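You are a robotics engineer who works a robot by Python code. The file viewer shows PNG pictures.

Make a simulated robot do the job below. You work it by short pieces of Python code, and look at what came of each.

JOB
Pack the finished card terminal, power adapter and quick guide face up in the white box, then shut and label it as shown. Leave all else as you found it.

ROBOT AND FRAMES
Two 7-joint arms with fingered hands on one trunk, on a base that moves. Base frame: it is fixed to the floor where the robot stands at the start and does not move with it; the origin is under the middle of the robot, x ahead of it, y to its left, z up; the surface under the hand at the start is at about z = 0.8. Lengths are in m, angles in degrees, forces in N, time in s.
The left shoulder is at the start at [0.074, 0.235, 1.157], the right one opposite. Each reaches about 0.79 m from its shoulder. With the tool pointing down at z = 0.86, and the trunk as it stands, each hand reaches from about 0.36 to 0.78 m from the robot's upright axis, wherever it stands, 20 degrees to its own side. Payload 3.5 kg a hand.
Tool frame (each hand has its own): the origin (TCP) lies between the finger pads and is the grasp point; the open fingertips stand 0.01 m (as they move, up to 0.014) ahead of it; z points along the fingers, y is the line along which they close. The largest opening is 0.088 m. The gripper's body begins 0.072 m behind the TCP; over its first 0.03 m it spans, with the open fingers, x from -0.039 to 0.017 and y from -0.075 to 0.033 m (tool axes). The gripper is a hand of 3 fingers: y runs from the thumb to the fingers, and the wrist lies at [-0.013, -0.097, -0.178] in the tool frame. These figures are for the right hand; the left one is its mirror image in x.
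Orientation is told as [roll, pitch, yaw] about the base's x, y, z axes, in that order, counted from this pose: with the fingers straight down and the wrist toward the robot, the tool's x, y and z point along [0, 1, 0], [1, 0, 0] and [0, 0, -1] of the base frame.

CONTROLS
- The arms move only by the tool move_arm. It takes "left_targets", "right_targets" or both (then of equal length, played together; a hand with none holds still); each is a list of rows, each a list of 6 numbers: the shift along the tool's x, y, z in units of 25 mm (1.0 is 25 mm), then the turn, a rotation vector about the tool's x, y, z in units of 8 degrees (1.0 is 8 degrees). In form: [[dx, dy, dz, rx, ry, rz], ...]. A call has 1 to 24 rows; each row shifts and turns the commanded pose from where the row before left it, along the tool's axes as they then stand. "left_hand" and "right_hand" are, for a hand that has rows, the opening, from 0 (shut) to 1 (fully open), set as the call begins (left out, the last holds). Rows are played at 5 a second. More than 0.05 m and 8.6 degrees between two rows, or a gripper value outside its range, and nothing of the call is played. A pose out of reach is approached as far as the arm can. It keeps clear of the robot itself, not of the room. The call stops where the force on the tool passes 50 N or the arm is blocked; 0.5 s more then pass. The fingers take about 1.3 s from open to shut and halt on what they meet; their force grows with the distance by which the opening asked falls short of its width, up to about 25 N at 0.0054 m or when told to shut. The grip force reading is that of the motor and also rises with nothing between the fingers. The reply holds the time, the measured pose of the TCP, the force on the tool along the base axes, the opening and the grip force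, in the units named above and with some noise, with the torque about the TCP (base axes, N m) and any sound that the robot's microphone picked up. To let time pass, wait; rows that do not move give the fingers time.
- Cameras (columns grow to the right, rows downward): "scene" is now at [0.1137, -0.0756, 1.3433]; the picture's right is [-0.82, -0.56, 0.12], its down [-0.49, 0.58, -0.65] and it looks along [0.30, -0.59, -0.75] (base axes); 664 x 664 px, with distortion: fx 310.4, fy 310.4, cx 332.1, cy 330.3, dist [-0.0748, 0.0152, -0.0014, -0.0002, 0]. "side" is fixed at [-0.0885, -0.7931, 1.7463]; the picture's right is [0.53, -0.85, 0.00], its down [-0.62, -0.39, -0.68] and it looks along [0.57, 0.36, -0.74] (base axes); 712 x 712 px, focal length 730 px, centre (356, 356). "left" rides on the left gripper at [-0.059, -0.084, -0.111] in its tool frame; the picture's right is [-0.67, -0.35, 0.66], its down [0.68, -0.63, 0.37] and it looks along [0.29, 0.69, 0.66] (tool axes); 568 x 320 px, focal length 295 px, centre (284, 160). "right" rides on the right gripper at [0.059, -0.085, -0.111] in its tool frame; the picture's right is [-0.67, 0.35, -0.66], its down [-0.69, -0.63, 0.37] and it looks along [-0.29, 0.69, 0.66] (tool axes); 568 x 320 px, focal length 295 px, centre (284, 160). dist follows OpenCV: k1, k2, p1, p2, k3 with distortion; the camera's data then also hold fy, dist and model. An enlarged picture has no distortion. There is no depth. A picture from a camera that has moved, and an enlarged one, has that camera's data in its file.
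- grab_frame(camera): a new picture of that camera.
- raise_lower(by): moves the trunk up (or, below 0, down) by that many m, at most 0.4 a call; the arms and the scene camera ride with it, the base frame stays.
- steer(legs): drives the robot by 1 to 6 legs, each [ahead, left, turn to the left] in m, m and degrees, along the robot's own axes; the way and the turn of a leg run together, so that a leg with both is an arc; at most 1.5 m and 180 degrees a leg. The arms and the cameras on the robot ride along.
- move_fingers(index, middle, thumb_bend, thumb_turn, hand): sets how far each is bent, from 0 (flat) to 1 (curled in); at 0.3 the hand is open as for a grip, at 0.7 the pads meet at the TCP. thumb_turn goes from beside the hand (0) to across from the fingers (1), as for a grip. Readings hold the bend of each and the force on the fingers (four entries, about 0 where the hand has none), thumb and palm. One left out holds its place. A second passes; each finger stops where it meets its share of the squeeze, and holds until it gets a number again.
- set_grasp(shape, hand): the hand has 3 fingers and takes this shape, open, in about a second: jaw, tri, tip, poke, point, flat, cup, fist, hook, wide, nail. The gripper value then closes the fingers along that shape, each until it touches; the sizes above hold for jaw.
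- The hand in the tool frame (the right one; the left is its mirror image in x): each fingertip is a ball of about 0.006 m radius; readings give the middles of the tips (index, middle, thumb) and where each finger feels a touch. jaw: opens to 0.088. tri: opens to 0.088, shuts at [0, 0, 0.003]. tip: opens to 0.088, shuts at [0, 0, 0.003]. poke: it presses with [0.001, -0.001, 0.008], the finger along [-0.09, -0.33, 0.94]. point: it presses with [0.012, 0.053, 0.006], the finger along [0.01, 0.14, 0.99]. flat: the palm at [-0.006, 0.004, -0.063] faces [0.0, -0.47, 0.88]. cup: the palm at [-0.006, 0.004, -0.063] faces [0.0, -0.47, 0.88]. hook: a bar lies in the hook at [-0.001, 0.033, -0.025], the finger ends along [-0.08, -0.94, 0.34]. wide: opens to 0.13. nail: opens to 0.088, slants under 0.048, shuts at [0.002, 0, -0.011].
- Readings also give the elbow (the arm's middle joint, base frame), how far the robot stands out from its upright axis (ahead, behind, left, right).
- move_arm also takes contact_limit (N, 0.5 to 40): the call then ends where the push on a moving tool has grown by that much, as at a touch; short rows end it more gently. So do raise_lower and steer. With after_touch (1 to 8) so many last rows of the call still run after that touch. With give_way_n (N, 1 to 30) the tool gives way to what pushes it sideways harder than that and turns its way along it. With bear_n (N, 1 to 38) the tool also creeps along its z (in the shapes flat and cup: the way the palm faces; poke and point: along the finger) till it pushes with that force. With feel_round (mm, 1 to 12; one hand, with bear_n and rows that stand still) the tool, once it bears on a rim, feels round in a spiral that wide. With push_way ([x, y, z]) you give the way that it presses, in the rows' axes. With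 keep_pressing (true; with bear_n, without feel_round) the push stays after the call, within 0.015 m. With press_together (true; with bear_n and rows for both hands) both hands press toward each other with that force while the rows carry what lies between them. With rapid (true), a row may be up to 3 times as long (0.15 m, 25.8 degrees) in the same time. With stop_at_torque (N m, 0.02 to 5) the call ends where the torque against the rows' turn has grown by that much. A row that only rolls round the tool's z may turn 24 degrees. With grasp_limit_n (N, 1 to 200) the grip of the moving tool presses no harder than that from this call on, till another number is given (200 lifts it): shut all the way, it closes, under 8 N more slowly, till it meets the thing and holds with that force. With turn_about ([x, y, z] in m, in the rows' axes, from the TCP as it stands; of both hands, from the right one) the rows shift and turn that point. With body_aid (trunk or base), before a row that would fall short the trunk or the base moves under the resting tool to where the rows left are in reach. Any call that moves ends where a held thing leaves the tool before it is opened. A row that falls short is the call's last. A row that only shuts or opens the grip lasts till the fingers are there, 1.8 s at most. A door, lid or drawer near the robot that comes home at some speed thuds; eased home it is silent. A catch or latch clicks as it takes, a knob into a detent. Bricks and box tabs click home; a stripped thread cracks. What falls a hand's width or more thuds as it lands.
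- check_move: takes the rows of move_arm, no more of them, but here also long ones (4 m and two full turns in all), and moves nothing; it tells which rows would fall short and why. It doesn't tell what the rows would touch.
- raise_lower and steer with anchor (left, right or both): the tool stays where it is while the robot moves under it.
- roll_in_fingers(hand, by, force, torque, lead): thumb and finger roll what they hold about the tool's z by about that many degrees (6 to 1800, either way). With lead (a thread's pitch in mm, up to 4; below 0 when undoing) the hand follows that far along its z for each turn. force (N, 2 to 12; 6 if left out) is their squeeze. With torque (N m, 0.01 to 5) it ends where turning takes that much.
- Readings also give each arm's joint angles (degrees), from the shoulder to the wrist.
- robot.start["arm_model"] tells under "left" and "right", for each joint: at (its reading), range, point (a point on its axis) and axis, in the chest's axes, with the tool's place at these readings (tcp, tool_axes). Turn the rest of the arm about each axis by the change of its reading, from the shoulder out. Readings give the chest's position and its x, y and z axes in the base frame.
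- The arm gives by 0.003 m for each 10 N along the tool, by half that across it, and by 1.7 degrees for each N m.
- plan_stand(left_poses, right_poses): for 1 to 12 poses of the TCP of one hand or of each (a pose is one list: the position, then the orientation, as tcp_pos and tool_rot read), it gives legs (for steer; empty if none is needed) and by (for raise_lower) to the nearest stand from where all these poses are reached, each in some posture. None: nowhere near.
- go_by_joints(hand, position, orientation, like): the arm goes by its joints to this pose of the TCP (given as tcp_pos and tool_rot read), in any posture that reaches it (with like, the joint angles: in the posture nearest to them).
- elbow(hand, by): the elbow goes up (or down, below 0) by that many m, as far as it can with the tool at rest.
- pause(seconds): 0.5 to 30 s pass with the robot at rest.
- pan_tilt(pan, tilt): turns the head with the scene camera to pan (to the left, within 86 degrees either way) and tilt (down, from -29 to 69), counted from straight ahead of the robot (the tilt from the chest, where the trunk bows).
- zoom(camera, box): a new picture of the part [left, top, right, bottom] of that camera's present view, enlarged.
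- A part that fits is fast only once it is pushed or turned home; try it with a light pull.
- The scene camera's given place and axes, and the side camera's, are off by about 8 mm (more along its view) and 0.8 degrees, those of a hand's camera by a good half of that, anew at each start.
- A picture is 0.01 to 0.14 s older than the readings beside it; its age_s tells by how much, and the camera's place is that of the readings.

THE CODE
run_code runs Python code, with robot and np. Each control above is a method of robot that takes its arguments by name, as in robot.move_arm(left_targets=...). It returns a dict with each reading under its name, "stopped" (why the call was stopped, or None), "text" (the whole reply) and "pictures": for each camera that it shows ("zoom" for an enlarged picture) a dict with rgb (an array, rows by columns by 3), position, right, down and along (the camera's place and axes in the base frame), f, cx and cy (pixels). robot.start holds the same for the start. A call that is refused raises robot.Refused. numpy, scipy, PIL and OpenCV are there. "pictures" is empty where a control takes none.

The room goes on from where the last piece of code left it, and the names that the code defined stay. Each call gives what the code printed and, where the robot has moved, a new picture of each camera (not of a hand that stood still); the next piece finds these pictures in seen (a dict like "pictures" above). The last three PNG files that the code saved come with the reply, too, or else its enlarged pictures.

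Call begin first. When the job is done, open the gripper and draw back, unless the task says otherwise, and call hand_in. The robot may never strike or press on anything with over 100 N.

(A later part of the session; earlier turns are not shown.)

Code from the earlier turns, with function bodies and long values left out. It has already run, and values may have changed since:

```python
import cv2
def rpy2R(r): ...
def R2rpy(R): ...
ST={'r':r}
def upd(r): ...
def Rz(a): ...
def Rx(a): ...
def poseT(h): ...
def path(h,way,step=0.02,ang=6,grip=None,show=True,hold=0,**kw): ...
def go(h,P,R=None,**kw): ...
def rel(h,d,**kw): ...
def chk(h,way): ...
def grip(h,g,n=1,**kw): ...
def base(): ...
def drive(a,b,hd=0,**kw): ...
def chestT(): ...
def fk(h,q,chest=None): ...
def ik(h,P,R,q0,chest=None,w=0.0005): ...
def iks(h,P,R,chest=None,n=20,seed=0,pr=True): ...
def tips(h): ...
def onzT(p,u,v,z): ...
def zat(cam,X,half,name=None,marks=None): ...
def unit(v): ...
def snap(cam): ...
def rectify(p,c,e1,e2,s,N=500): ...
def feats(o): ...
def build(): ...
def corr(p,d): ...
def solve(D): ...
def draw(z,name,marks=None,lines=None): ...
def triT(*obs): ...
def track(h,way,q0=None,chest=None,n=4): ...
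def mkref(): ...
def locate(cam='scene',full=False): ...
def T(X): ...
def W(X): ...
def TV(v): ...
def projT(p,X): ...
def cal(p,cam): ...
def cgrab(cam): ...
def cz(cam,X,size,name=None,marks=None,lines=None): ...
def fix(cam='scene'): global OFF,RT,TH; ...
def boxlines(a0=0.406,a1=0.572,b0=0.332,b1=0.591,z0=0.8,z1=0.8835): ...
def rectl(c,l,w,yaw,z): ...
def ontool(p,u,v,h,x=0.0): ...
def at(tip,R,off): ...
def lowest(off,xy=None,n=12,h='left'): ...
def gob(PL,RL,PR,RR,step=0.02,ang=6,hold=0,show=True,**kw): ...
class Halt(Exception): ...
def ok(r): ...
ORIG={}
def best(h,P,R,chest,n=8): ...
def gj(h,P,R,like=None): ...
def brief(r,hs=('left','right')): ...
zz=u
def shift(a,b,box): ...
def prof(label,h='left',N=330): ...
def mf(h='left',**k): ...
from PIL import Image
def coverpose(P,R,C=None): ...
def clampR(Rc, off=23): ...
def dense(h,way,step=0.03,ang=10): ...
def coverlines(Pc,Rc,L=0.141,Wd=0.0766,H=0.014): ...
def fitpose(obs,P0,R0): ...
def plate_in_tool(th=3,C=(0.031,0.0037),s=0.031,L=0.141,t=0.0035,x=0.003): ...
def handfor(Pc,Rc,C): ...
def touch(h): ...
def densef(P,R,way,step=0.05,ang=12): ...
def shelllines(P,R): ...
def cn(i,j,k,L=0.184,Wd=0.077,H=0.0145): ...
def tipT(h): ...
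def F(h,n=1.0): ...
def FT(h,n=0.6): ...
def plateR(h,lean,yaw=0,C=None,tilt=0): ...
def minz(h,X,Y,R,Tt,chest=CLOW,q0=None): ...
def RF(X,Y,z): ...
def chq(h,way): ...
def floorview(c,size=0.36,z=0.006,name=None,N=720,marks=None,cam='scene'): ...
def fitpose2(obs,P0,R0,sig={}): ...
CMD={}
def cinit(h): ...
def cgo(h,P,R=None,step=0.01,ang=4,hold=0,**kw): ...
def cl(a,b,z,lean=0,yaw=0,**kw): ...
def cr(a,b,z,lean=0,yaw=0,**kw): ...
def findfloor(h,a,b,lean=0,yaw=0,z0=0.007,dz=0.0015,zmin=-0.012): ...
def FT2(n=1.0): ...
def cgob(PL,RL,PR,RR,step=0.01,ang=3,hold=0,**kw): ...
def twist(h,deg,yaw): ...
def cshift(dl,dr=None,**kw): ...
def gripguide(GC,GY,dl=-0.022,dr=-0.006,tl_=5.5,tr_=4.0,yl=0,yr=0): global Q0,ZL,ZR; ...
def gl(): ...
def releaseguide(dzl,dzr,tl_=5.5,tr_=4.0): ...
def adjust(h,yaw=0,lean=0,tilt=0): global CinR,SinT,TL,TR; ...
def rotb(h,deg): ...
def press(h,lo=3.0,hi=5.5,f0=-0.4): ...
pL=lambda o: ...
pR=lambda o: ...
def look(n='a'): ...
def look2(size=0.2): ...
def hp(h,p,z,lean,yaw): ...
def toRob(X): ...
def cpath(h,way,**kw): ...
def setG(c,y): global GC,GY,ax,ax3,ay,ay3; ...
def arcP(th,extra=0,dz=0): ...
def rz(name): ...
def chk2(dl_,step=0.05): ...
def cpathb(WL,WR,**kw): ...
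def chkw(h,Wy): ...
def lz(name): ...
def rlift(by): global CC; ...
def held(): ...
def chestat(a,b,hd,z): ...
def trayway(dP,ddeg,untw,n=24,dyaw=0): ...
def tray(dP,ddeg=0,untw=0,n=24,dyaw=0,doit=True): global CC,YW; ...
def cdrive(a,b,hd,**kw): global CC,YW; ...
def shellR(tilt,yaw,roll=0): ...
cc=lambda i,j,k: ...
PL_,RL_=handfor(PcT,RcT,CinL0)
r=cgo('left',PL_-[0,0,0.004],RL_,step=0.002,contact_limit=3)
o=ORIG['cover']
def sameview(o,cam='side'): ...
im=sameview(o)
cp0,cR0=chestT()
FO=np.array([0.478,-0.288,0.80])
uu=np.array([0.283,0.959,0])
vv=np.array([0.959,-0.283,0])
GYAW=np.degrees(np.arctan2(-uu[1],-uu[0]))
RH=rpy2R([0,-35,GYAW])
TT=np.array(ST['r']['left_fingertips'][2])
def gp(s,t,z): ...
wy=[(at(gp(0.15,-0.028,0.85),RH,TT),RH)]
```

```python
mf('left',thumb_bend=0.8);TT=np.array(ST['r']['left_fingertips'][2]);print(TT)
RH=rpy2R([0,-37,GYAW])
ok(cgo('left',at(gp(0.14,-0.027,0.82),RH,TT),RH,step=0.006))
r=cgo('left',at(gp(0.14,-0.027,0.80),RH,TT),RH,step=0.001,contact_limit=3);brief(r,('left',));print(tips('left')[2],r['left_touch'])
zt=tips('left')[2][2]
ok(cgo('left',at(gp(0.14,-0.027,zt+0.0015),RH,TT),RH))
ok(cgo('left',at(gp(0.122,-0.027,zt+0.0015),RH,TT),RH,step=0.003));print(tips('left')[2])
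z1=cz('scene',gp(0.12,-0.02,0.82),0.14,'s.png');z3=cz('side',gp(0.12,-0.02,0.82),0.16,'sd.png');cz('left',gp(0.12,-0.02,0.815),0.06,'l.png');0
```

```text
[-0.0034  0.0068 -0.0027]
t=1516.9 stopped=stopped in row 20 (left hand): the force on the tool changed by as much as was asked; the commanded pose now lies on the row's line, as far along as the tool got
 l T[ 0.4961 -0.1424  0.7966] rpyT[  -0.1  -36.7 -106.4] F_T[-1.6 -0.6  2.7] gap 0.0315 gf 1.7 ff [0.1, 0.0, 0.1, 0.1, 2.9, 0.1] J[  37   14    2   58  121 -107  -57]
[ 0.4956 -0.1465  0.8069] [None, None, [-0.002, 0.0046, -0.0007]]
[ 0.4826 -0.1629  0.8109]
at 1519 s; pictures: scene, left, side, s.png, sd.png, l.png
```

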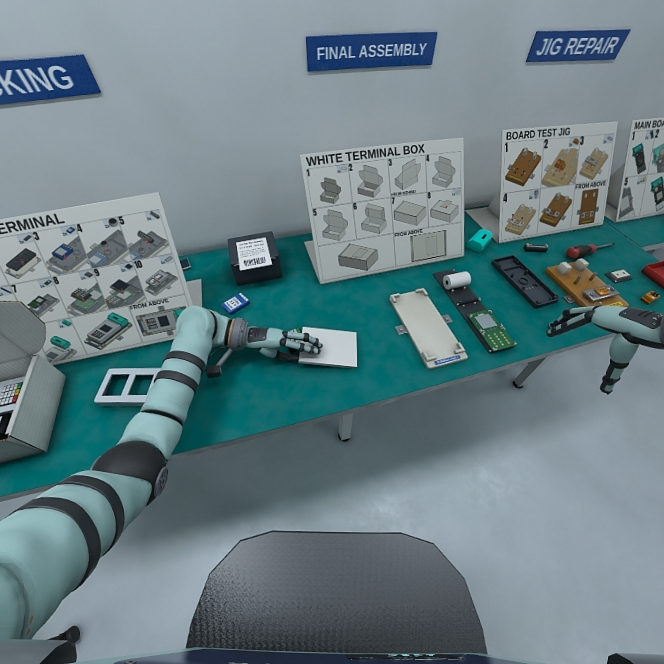

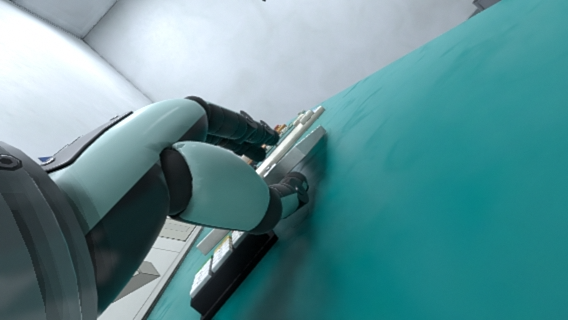

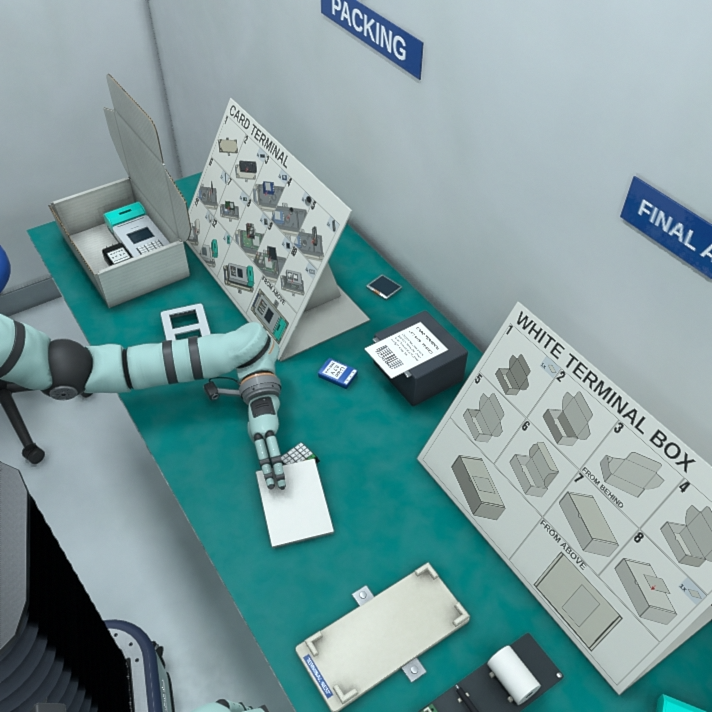

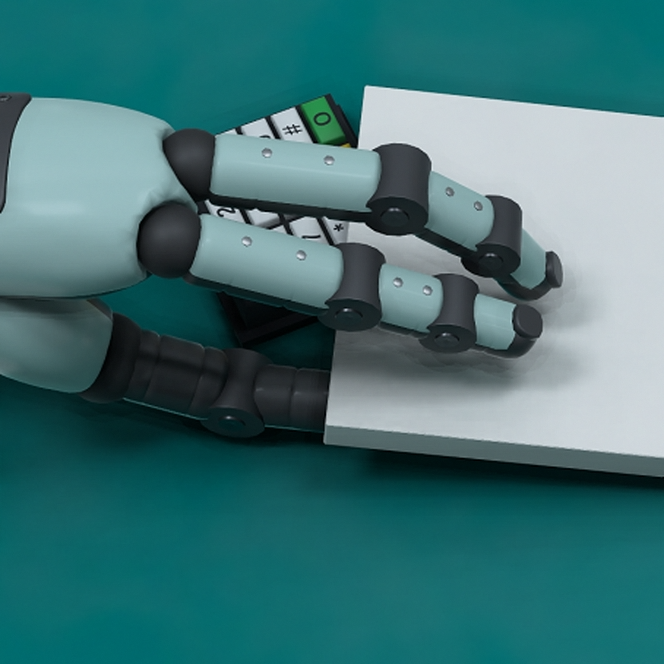

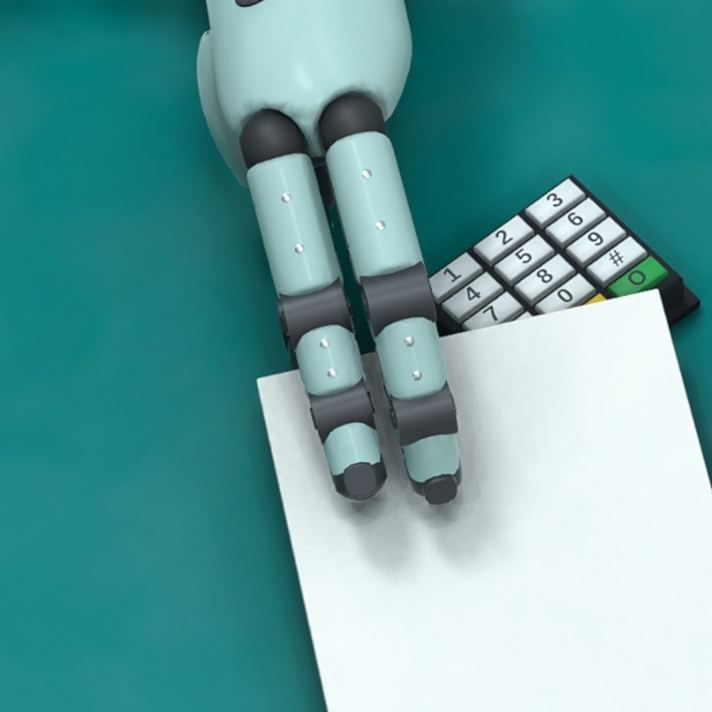

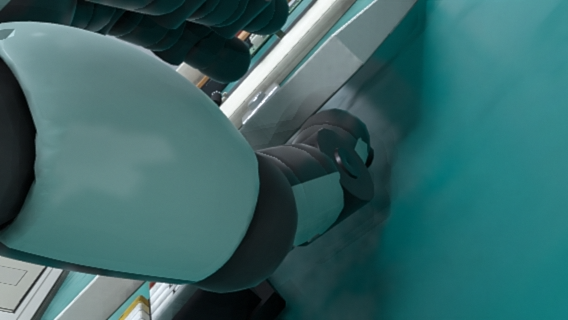

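```python
print(tips('left'));mf('left',index=0.12,middle=0.12);print(tips('left'),ST['r']['left_fingertips'])
def sg(X): d=X-FO;return np.array([d@uu,d@vv,X[2]]).round(4)
ok(cgo('left',CMD['left'][0]+[0,0,-0.0025]+vv*0.003));print(sg(tips('left')[2]),ST['r']['left_touch'])
ok(cgo('left',CMD['left'][0]-uu*0.010,step=0.002));print(sg(tips('left')[2]),ST['r']['left_touch'],ST['r']['left_finger forces'])
z1=cz('scene',gp(0.12,-0.02,0.82),0.14,'s.png');z3=cz('side',gp(0.12,-0.02,0.82),0.16,'sd.png');cz('left',gp(0.12,-0.02,0.815),0.06,'l.png');0
```

```text
[[ 0.4723 -0.2021  0.8355]
 [ 0.487  -0.209   0.8337]
 [ 0.4826 -0.1629  0.8109]]
[[ 0.4684 -0.2065  0.8517]
 [ 0.4826 -0.2177  0.8514]
 [ 0.4928 -0.164   0.8068]] [[-0.008, 0.0694, -0.0091], [0.0088, 0.0745, -0.0047], [0.003, 0.0043, -0.002]]
[ 0.1222 -0.0196  0.8075] [None, None, [0.0003, 0.0036, 0.005]]
[ 0.1085 -0.0172  0.8065] [None, None, [0.0027, 0.0069, 0.0036]] [0.0, 0.0, 0.0, 0.0, 1.4, 0.0]
at 1523 s; pictures: scene, left, side, s.png, sd.png, l.png
```

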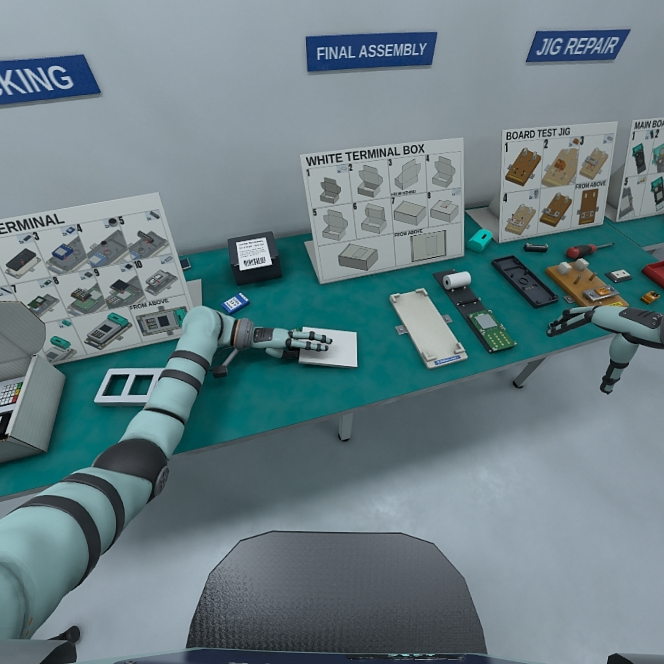

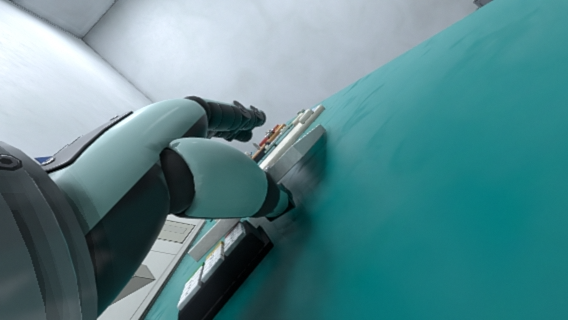

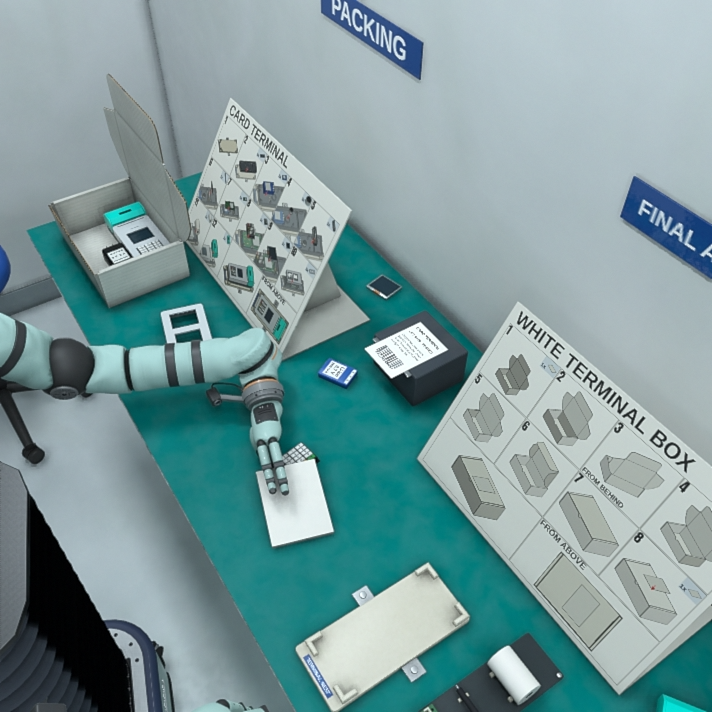

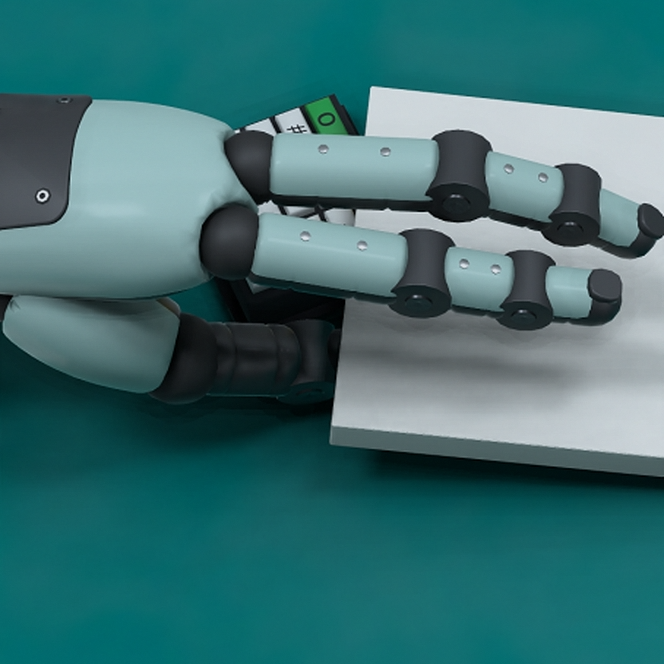

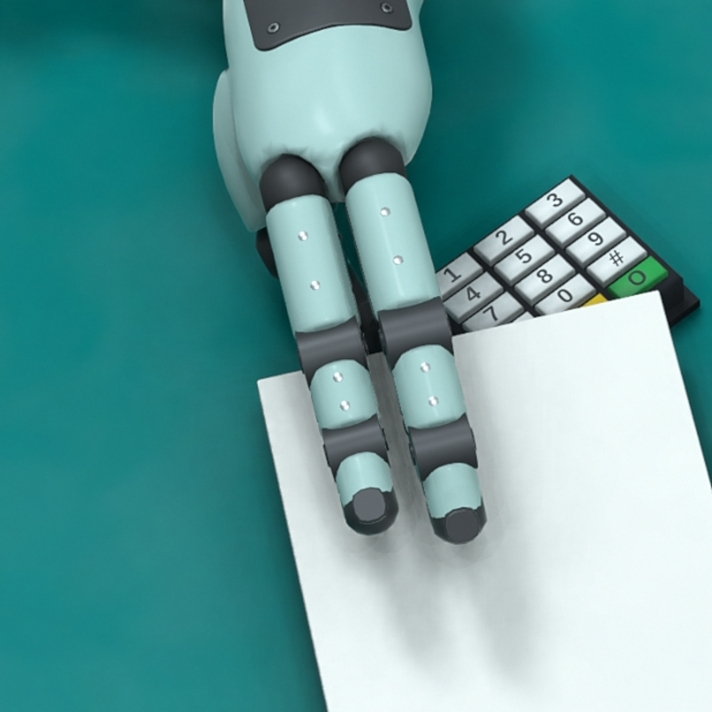

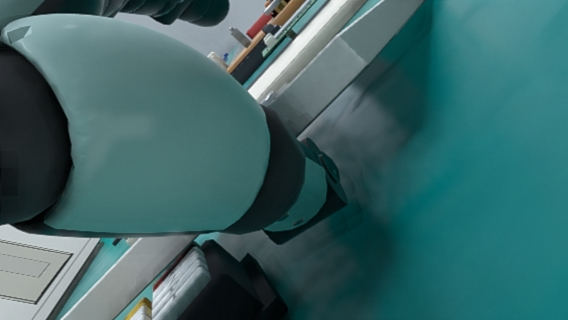

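```python
P0h=CMD['left'][0].copy()
def harc(th,s=0.109,n=-0.0075):
    t=np.radians(th);t0=np.radians(7.5)
    f=lambda t,s:np.array([s*np.cos(t)-n*np.sin(t),s*np.sin(t)+n*np.cos(t)])
    d=f(t,s)-f(t0,0.109);return P0h+uu*d[0]+[0,0,d[1]]
ok(cpath('left',[(harc(t),RH) for t in np.linspace(8.5,35,18)]));print(sg(tips('left')[2]),ST['r']['left_touch'],ST['r']['left_fingertips'])
z1=cz('scene',gp(0.08,-0.0,0.85),0.2,'s.png');z3=cz('side',gp(0.08,-0.0,0.85),0.2,'sd.png');cz('left',gp(0.08,-0.02,0.85),0.12,'l.png');0
```

```text
Traceback (most recent call last):
  File "code225", line 6, in <module>
    ok(cpath('left',[(harc(t),RH) for t in np.linspace(8.5,35,18)]));print(sg(tips('left')[2]),ST['r']['left_touch'],ST['r']['left_fingertips'])
                                                                                               ~~~~~~~^^^^^^^^^^^^^^
KeyError: 'left_touch'
at 1528 s; pictures: scene, left, side
```

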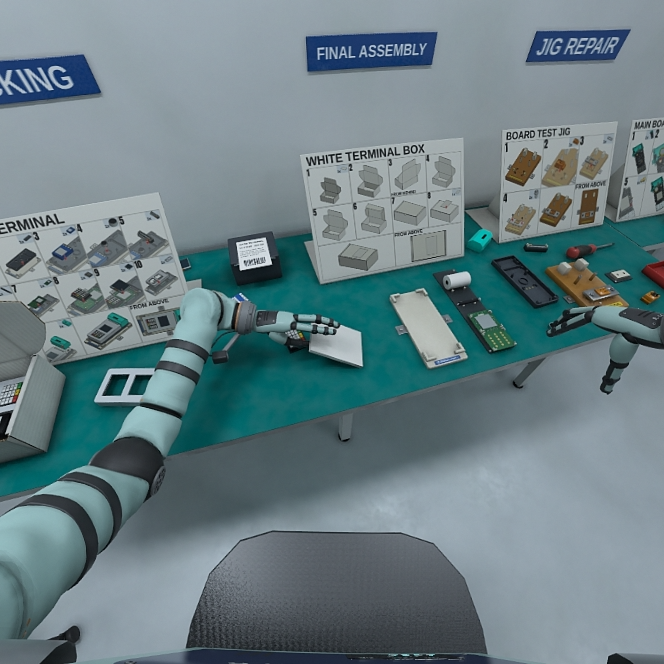

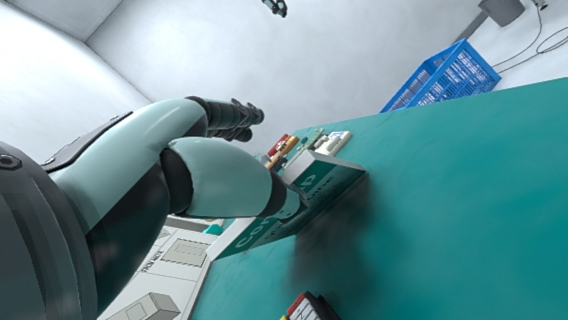

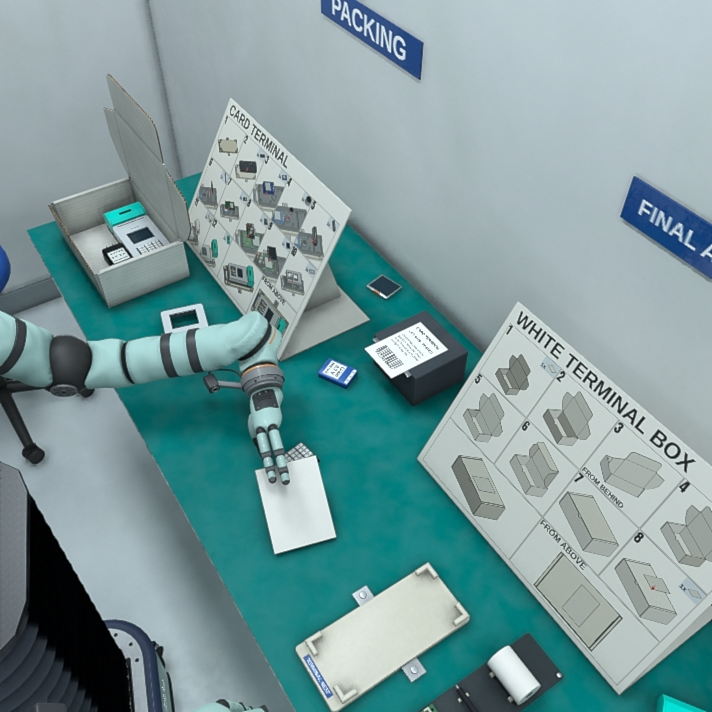

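```python
z1=cz('scene',gp(0.06,-0.0,0.84),0.2,'s.png');z3=cz('side',gp(0.06,-0.0,0.84),0.2,'sd.png');z2=cz('left',gp(0.08,-0.0,0.85),0.12,'l.png');print(sg(tips('left')[2]),ST['r']['left_fingertips'])
```

```text
[ 0.0961 -0.0245  0.8527] [[-0.0077, 0.0709, -0.0099], [0.0088, 0.0745, -0.0047], [-0.0027, 0.005, -0.0016]]
at 1528 s; pictures: s.png, sd.png, l.png
```

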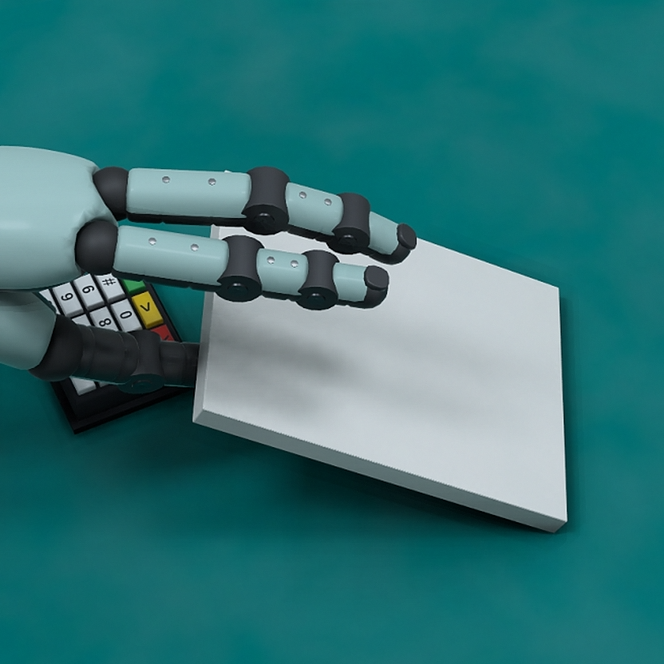

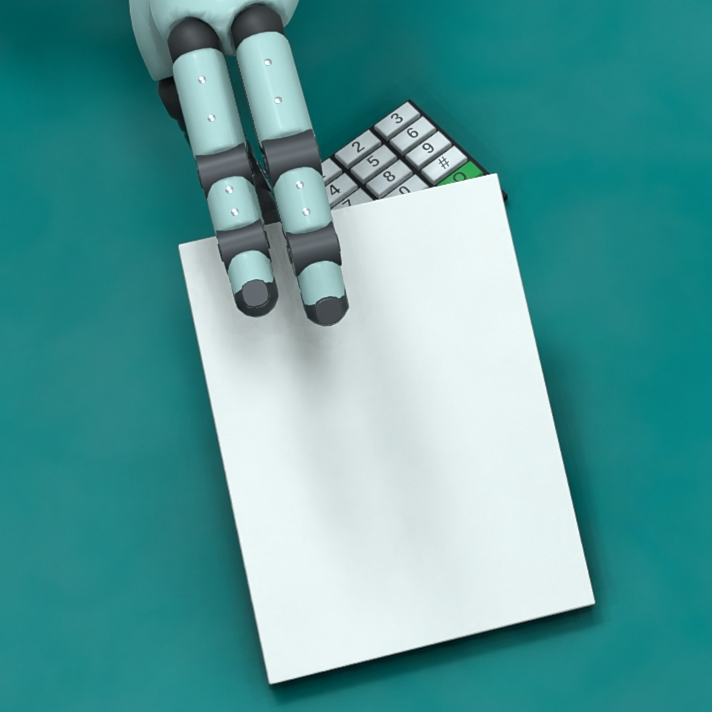

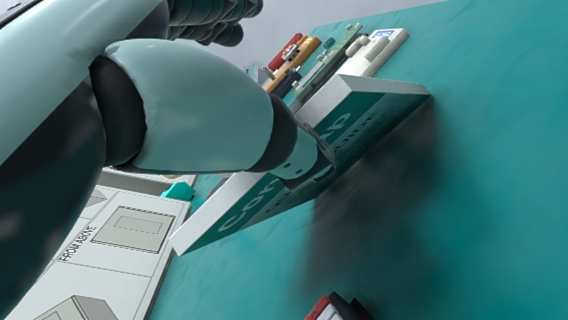

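```python
A_=triT((z1,204,408),(z3,179,244),(z2,338,74));B_=triT((z1,567,521),(z3,268,683));C_=triT((z1,559,288),(z3,594,603))
for x in (A_,B_,C_): print(sg(x[0]),x[1])
print(sg(onzT(z1,556,532,0.8)))
```

```text
[ 0.0958 -0.0419  0.8616] [0.0008, 0.0005, 0.0004]
[-0.0107 -0.0432  0.8054] [0.0002, 0.0002]
[-0.0118  0.0473  0.8049] [0.0003, 0.0003]
[-0.0078 -0.044   0.8   ]
at 1528 s; pictures: none, as the robot has not moved
```

```python
upd(robot.set_grasp(shape='point',hand='right'));PT=np.array(ST['r']['right_fingertips'][0]);print(ST['r']['right_fingertips'])
RB=Rz(-16.4)@Rx(25)@rpy2R([0,0,0]);print(R2rpy(RB),RB[:,2])
wy=[(at(gp(-0.06,-0.03,0.9),RB,PT),RB),(at(gp(-0.027,-0.015,0.815),RB,PT),RB)];print(chq('right',wy))
ok(path('right',wy,step=0.025,ang=7));cinit('right')
z1=cz('scene',gp(0.04,-0.0,0.84),0.22,'s.png');z3=cz('side',gp(0.04,-0.0,0.84),0.22,'sd.png');print(sg(tips('right')[0]))
```

```text
[[0.0117, 0.0563, -0.0009], [-0.0079, -0.0074, -0.0426], [0.0144, 0.0283, -0.0229]]
[ 25.    0.  -16.4] [ 0.1193  0.4054 -0.9063]
every row is in reach
t=1533.0 stopped=None
 r T[ 0.4039 -0.3049  0.8098] rpyT[ 25.    0.  -16.6] F_T[-0.2 -0.2 -0.4] gap 0.0000 gf 0.1 ff [0.1, 0.0, 0.0, 0.0, 0.1, 0.1] J[ 36  43 -51 113  41 -69  97]
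[-0.0265 -0.0139  0.8143]
at 1533 s; pictures: scene, right, left, side, s.png, sd.png
```

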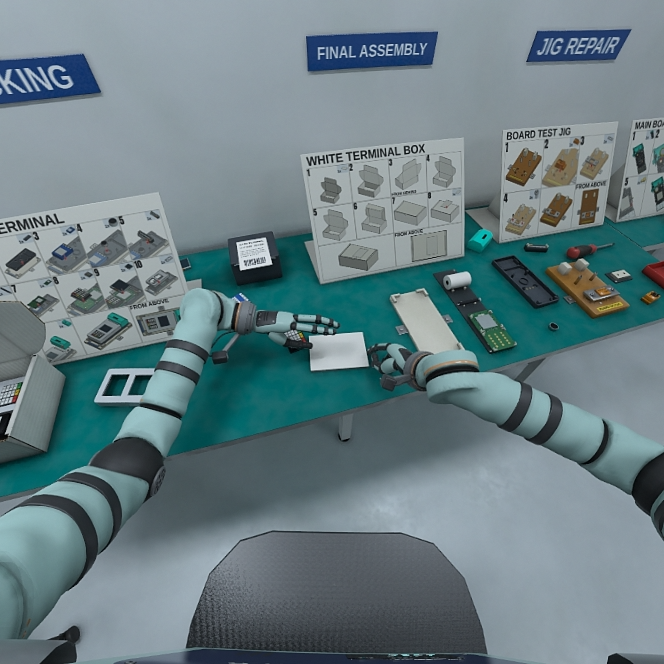

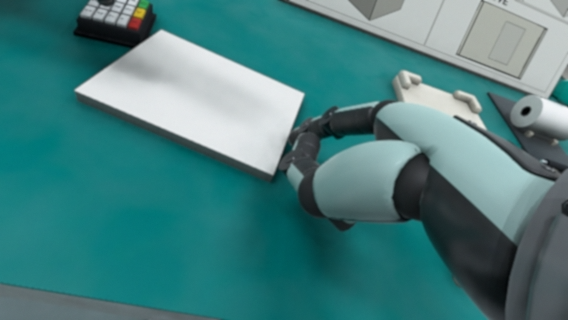

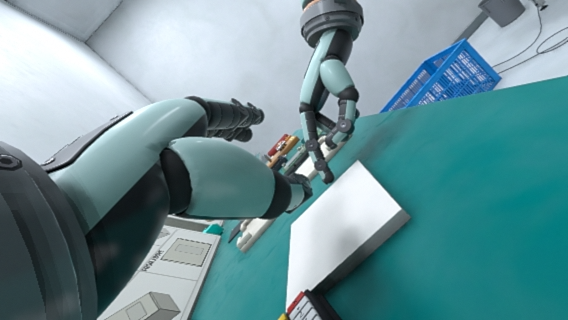

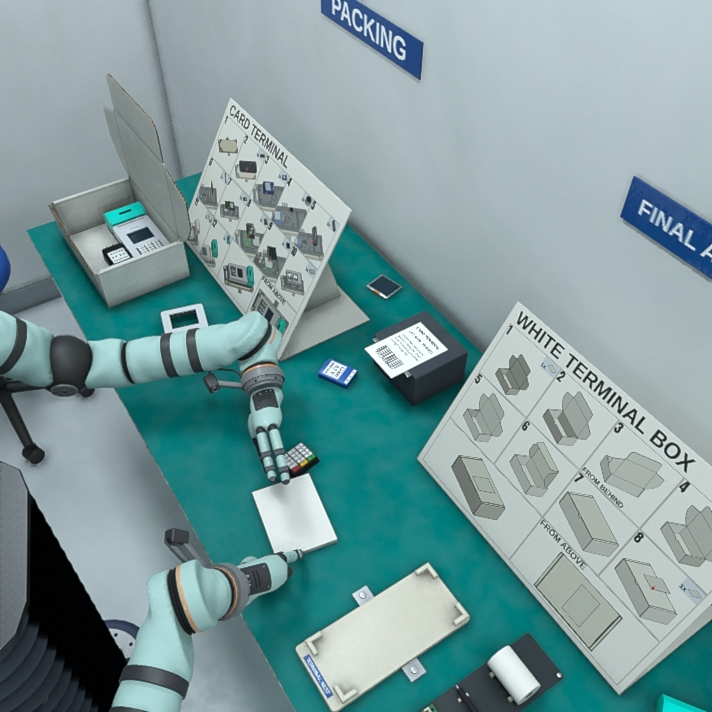

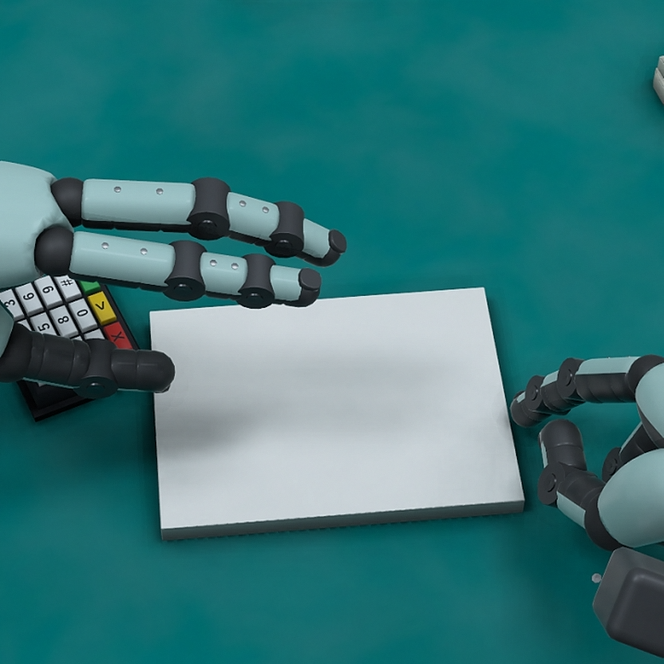

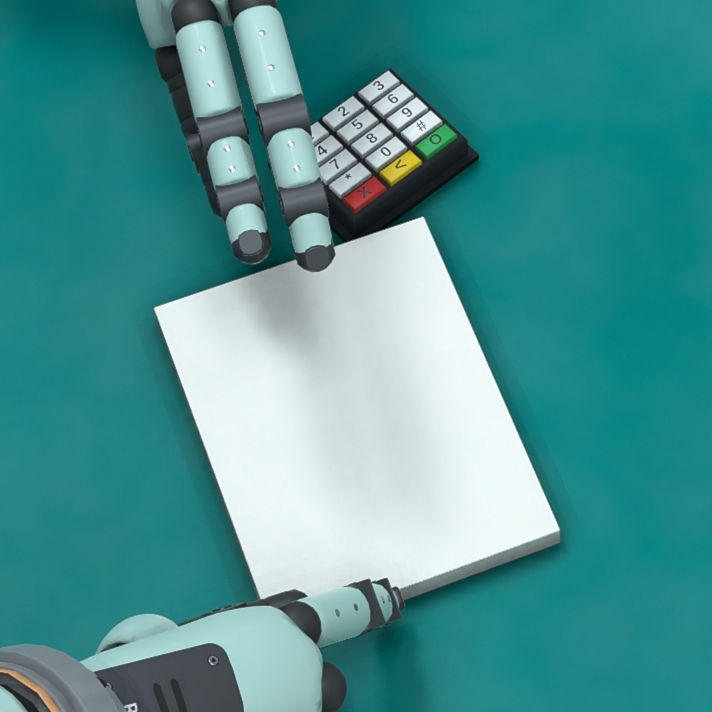

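```python
ok(cgo('right',CMD['right'][0]+[0,0,0.08],step=0.015))
ok(path('left',[(poseT('left')[0]+[0,0.04,0.08],RH),(np.array([0.36,0.03,0.98]),[0,-20,-60])],step=0.02,ang=6))
upd(robot.set_grasp(shape='jaw',hand='left'));upd(robot.set_grasp(shape='jaw',hand='right'))
def guide_now(c,name='f.png'):
    im,toT,toP=floorview(c,size=0.24,z=0.806,name=name,N=800)
    g=im.astype(float);m=((g.min(2)>120)&(g.max(2)-g.min(2)<45)).astype(np.uint8)
    m=cv2.morphologyEx(m,cv2.MORPH_OPEN,np.ones((15,15),np.uint8))
    cs,_=cv2.findContours(m,cv2.RETR_EXTERNAL,cv2.CHAIN_APPROX_NONE);k=max(cs,key=cv2.contourArea)
    bx=np.array([toT(*p) for p in cv2.boxPoints(cv2.minAreaRect(k))]);e1,e2=bx[1]-bx[0],bx[2]-bx[1]
    if np.linalg.norm(e1)<np.linalg.norm(e2): e1,e2=e2,e1
    y=np.degrees(np.arctan2(e1[1],e1[0]))%180
    print('centre',bx.mean(0),'size',np.linalg.norm(e1).round(4),np.linalg.norm(e2).round(4),'long axis',round(y,1));return bx.mean(0),y
gc,gy=guide_now([0.485,-0.245])
```

```text
t=1539.4 stopped=None
 l T[0.3639 0.0269 0.9787] rpyT[ -0.3 -20.1 -60.9] F_T[-0.4  0.6  0.6] gap 0.0572 gf 0.0 ff [0.1, 0.0, 0.0, 0.1, 0.0, 0.0] J[-57 105  42 144  41 -11  50]
  >> left hand out of reach, approached as far as the arm can: row 17 (row 17: joint 4 at its end (1 is at the shoulder); short by 0.006 m and 1.0 degrees)
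t=1539.4 stopped=None
 l T[0.3639 0.0269 0.9787] rpyT[ -0.3 -20.1 -60.9] F_T[-0.4  0.6  0.6] gap 0.0572 gf 0.0 ff [0.1, 0.0, 0.0, 0.1, 0.0, 0.0] J[-57 105  42 144  41 -11  50]
 r T[ 0.3987 -0.306   0.8892] rpyT[ 24.9   0.  -16.5] F_T[ 1.  -0.6  0. ] gap 0.0000 gf 0.1 ff [0.0, 0.0, 0.0, 0.1, 0.0, 0.0] J[ 42  47 -46 123  54 -81 104]
  >> left hand out of reach, approached as far as the arm can: row 17 (row 17: joint 4 at its end (1 is at the shoulder); short by 0.006 m and 1.0 degrees)
Traceback (most recent call last):
  File "code229", line 2, in <module>
    ok(path('left',[(poseT('left')[0]+[0,0.04,0.08],RH),(np.array([0.36,0.03,0.98]),[0,-20,-60])],step=0.02,ang=6))
    ~~^^^^^^^^^^^^^^^^^^^^^^^^^^^^^^^^^^^^^^^^^^^^^^^^^^^^^^^^^^^^^^^^^^^^^^^^^^^^^^^^^^^^^^^^^^^^^^^^^^^^^^^^^^^^^
  File "code59", line 15, in ok
    brief(r); raise Halt(str(r['stopped']))
              ^^^^^^^^^^^^^^^^^^^^^^^^^^^^^
Halt: None
at 1539 s; pictures: scene, right, left, side
```

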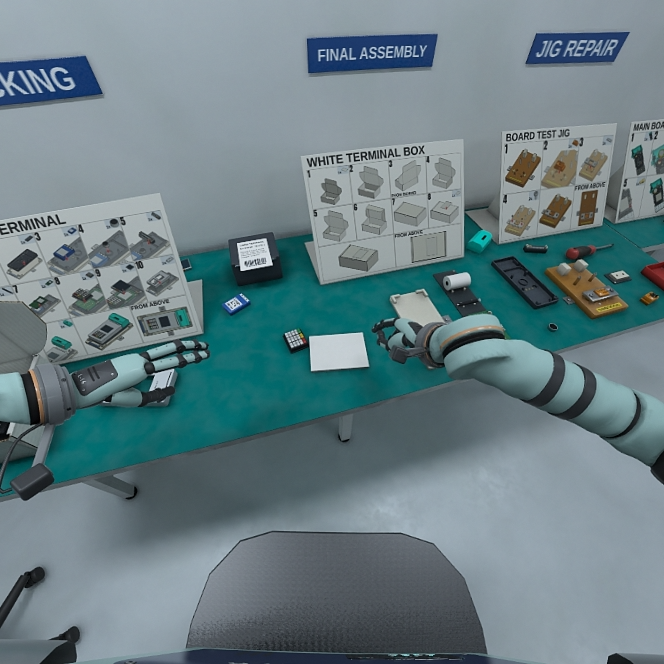

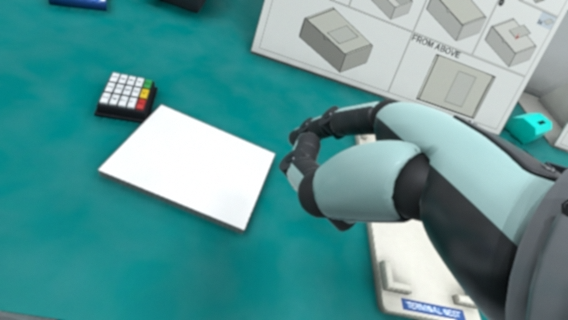

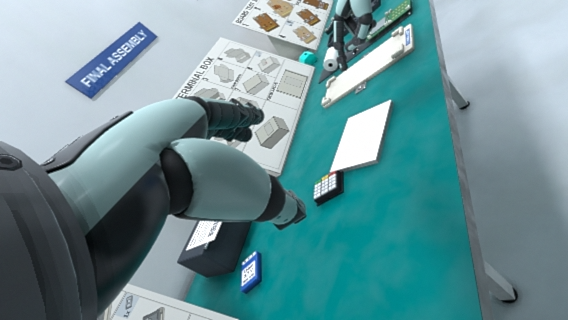

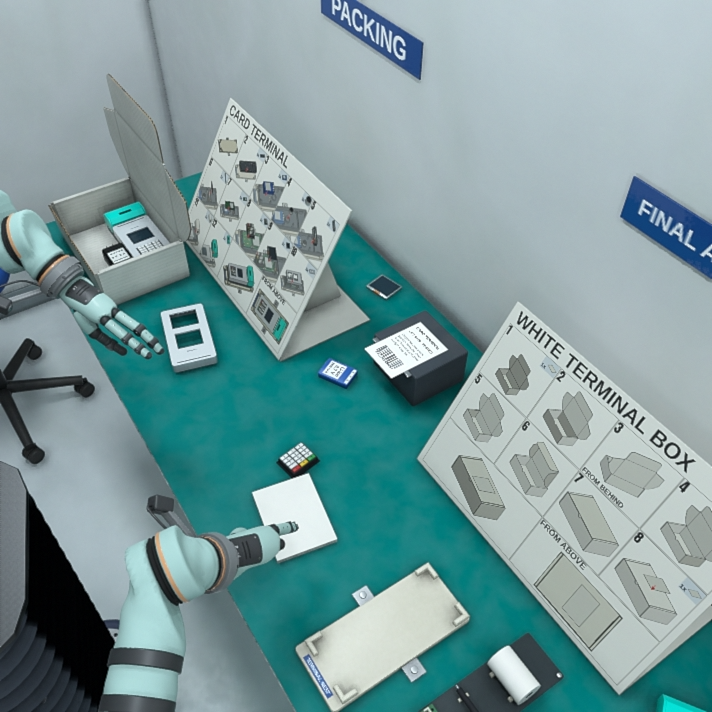

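```python
print(ST['r']['stands out'],T(ST['r']['left_elbow']))
upd(robot.set_grasp(shape='jaw',hand='left'));upd(robot.set_grasp(shape='jaw',hand='right'))
ok(go('right',poseT('right')[0]+[0,-0.03,0.06],[0,0,0],step=0.02))
drive(-0.13,-0.27,0)
print(chq('left',[(np.array([0.36,0.0,0.98]),[0,-35,-30])]))
ok(go('left',[0.36,0.0,0.98],[0,-35,-30],step=0.02));fix()
def guide_now(c,name='f.png'):
    im,toT,toP=floorview(c,size=0.24,z=0.806,name=name,N=800)
    g=im.astype(float);m=((g.min(2)>120)&(g.max(2)-g.min(2)<45)).astype(np.uint8)
    m=cv2.morphologyEx(m,cv2.MORPH_OPEN,np.ones((25,25),np.uint8))
    cs,_=cv2.findContours(m,cv2.RETR_EXTERNAL,cv2.CHAIN_APPROX_NONE);k=max(cs,key=cv2.contourArea)
    bx=np.array([toT(*p) for p in cv2.boxPoints(cv2.minAreaRect(k))]);e1,e2=bx[1]-bx[0],bx[2]-bx[1]
    if np.linalg.norm(e1)<np.linalg.norm(e2): e1,e2=e2,e1
    y=np.degrees(np.arctan2(e1[1],e1[0]))%180
    print('centre',bx.mean(0),'size',np.linalg.norm(e1).round(4),np.linalg.norm(e2).round(4),'long axis',round(y,1));return bx.mean(0),y
gc,gy=guide_now([0.485,-0.245])
```

```text
[0.523, 0.255, 0.605, 0.493] [0.1831 0.3925 1.2412]
t=1542.9 stopped=None
 r T[ 0.4023 -0.3335  0.9493] rpyT[-0.2  0.  -0. ] F_T[-0.9 -0.3  0. ] gap 0.0868 gf 0.0 ff [0.0, 0.0, 0.1, 0.0, 0.1, 0.0] J[  61   52  -51  123   75 -100   91]
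base (array([-0.1342, -0.2738]), np.float64(0.5911623188849049)) [0.538, 0.263, 0.605, 0.483]
t=1545.7 stopped=None
 l T[ 0.1995 -0.0441  0.9783] rpyT[ -0.4 -20.1 -44.3] F_T[0.8 0.6 1. ] gap 0.0808 gf 0.0 ff [0.0, 0.0, 0.1, 0.0, 0.0, 0.0] J[-57 105  41 144  41 -11  50]
 r T[ 0.3378 -0.3793  0.9498] rpyT[-0.1  0.  16.5] F_T[ 0.8  0.2 -0.2] gap 0.0868 gf 0.0 ff [0.0, 0.0, 0.0, 0.1, 0.1, 0.0] J[  61   52  -51  123   75 -100   91]
every row is in reach
t=1548.4 stopped=None
 l T[ 0.3597 -0.001   0.979 ] rpyT[  0.  -34.8 -30.1] F_T[-0.2  0.2 -0.1] gap 0.0808 gf 0.1 ff [0.0, 0.1, 0.0, 0.0, 0.0, 0.1] J[ 20  87 -29 123  21 -14  67]
world->odo shift [0.0003 0.0015 0.0001] turn -0.01 n [428, 713] rms 0.17
centre [ 0.4857 -0.2475] size 0.1209 0.0908 long axis 79.8
at 1550 s; pictures: scene, right, left, side, f.png
```

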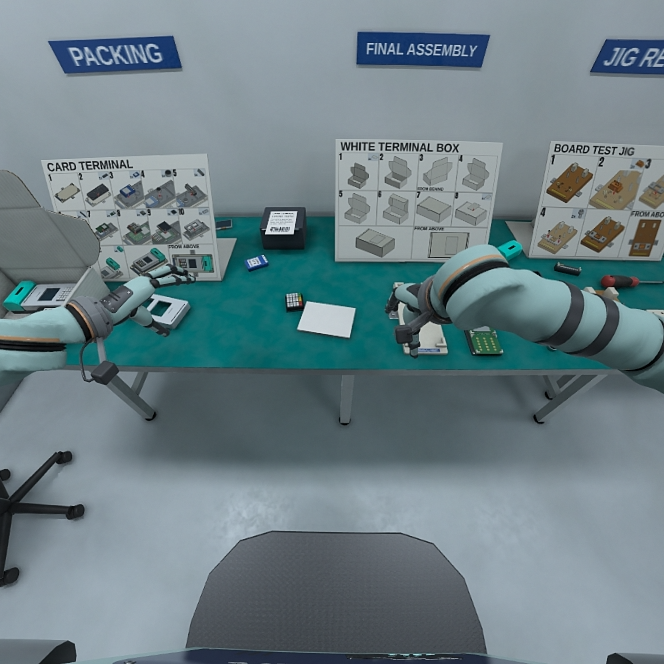

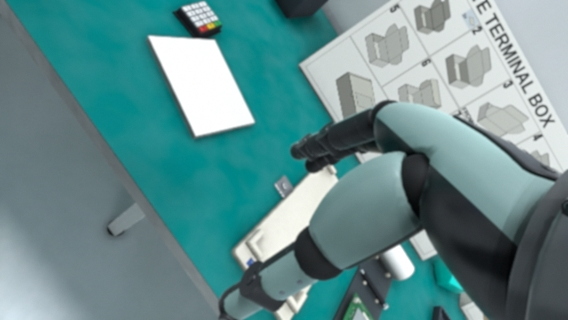

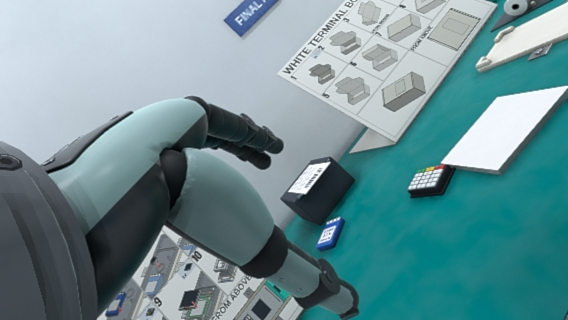

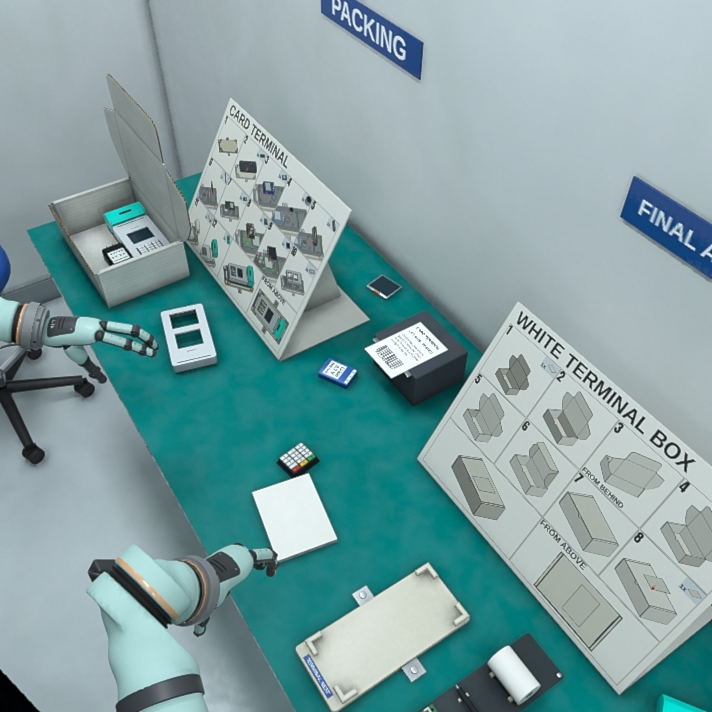

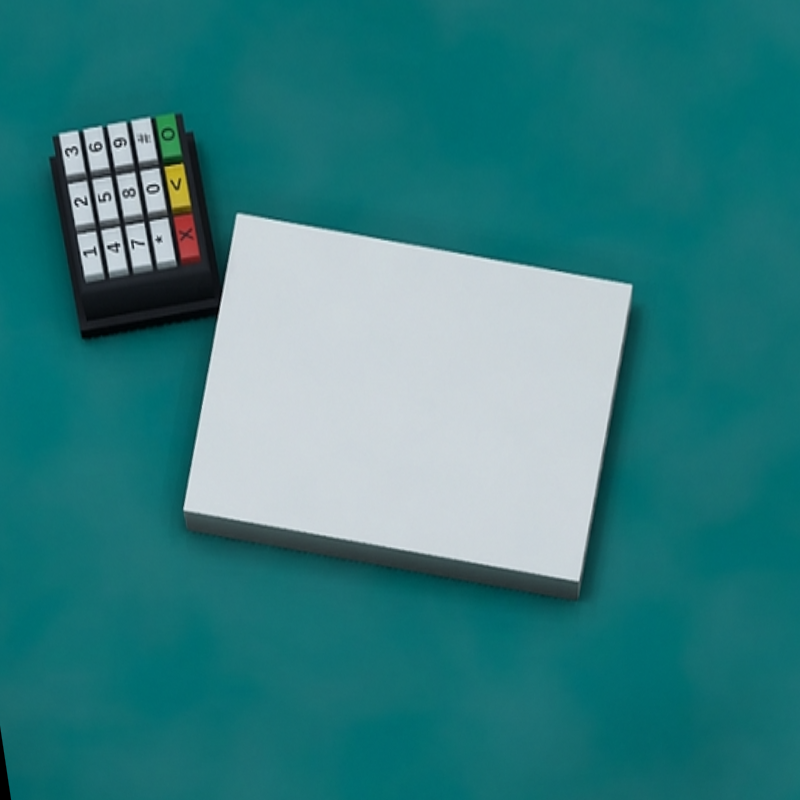

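```python
ax_=np.array([np.cos(np.radians(gy)),np.sin(np.radians(gy))])
P0=np.r_[gc+ax_*0.015,0.83]
wy=[(P0+[0,0,0.06],[0,0,gy]),(P0,[0,0,gy])];print(chq('right',wy+[(np.array([0.467,-0.272,0.817]),[0,0,0]),(np.array([0.388,-0.272,0.817]),[0,0,0])]))
ok(path('right',wy,step=0.02,ang=6,grip=0.4));cinit('right');print(tips('right'))
r=cgo('right',P0-[0,0,0.02],step=0.002,contact_limit=3);brief(r,('right',));print(tips('right'));cinit('right')
zz=CMD['right'][0][2]
r=cgo('right',np.r_[np.array([0.452,-0.272])+ax_*0.015,zz],step=0.004,bear_n=5);brief(r,('right',));cinit('right')
cz('side',[0.46,-0.26,0.82],0.3,'sd.png');cz('scene',[0.46,-0.26,0.82],0.3,'s.png');0
```

```text
right hand would fall short: row 4 (row 4: the arm is stretched; short by 0.039 m and 0.0 degrees; another posture of the arm reaches the last pose; with body_aid the robot looks for a place from which the rows are in reach)
t=1554.8 stopped=None
 r T[ 0.4875 -0.2315  0.8552] rpyT[-0.3  0.1 79.6] F_T[-0.6  0.9 -0.4] gap 0.0347 gf 0.0 ff [0.0, 0.0, 0.1, 0.0, 0.0, 0.1] J[ 84   2 -38  12 104 -73 -48]
  >> right hand out of reach, approached as far as the arm can: row 13 (row 13: the arm is stretched; short by 0.005 m and 0.0 degrees)
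t=1554.8 stopped=None
 l T[ 0.3591 -0.0023  0.9787] rpyT[ -0.1 -34.8 -30.1] F_T[-0.5 -0.   0. ] gap 0.0808 gf 0.0 ff [0.0, 0.0, 0.0, 0.0, 0.0, 0.0] J[ 20  87 -29 123  21 -14  67]
 r T[ 0.4875 -0.2315  0.8552] rpyT[-0.3  0.1 79.6] F_T[-0.6  0.9 -0.4] gap 0.0347 gf 0.0 ff [0.0, 0.0, 0.1, 0.0, 0.0, 0.1] J[ 84   2 -38  12 104 -73 -48]
  >> right hand out of reach, approached as far as the arm can: row 13 (row 13: the arm is stretched; short by 0.005 m and 0.0 degrees)
Traceback (most recent call last):
  File "code231", line 4, in <module>
    ok(path('right',wy,step=0.02,ang=6,grip=0.4));cinit('right');print(tips('right'))
    ~~^^^^^^^^^^^^^^^^^^^^^^^^^^^^^^^^^^^^^^^^^^^
  File "code59", line 15, in ok
    brief(r); raise Halt(str(r['stopped']))
              ^^^^^^^^^^^^^^^^^^^^^^^^^^^^^
Halt: None
at 1555 s; pictures: scene, right, side
```

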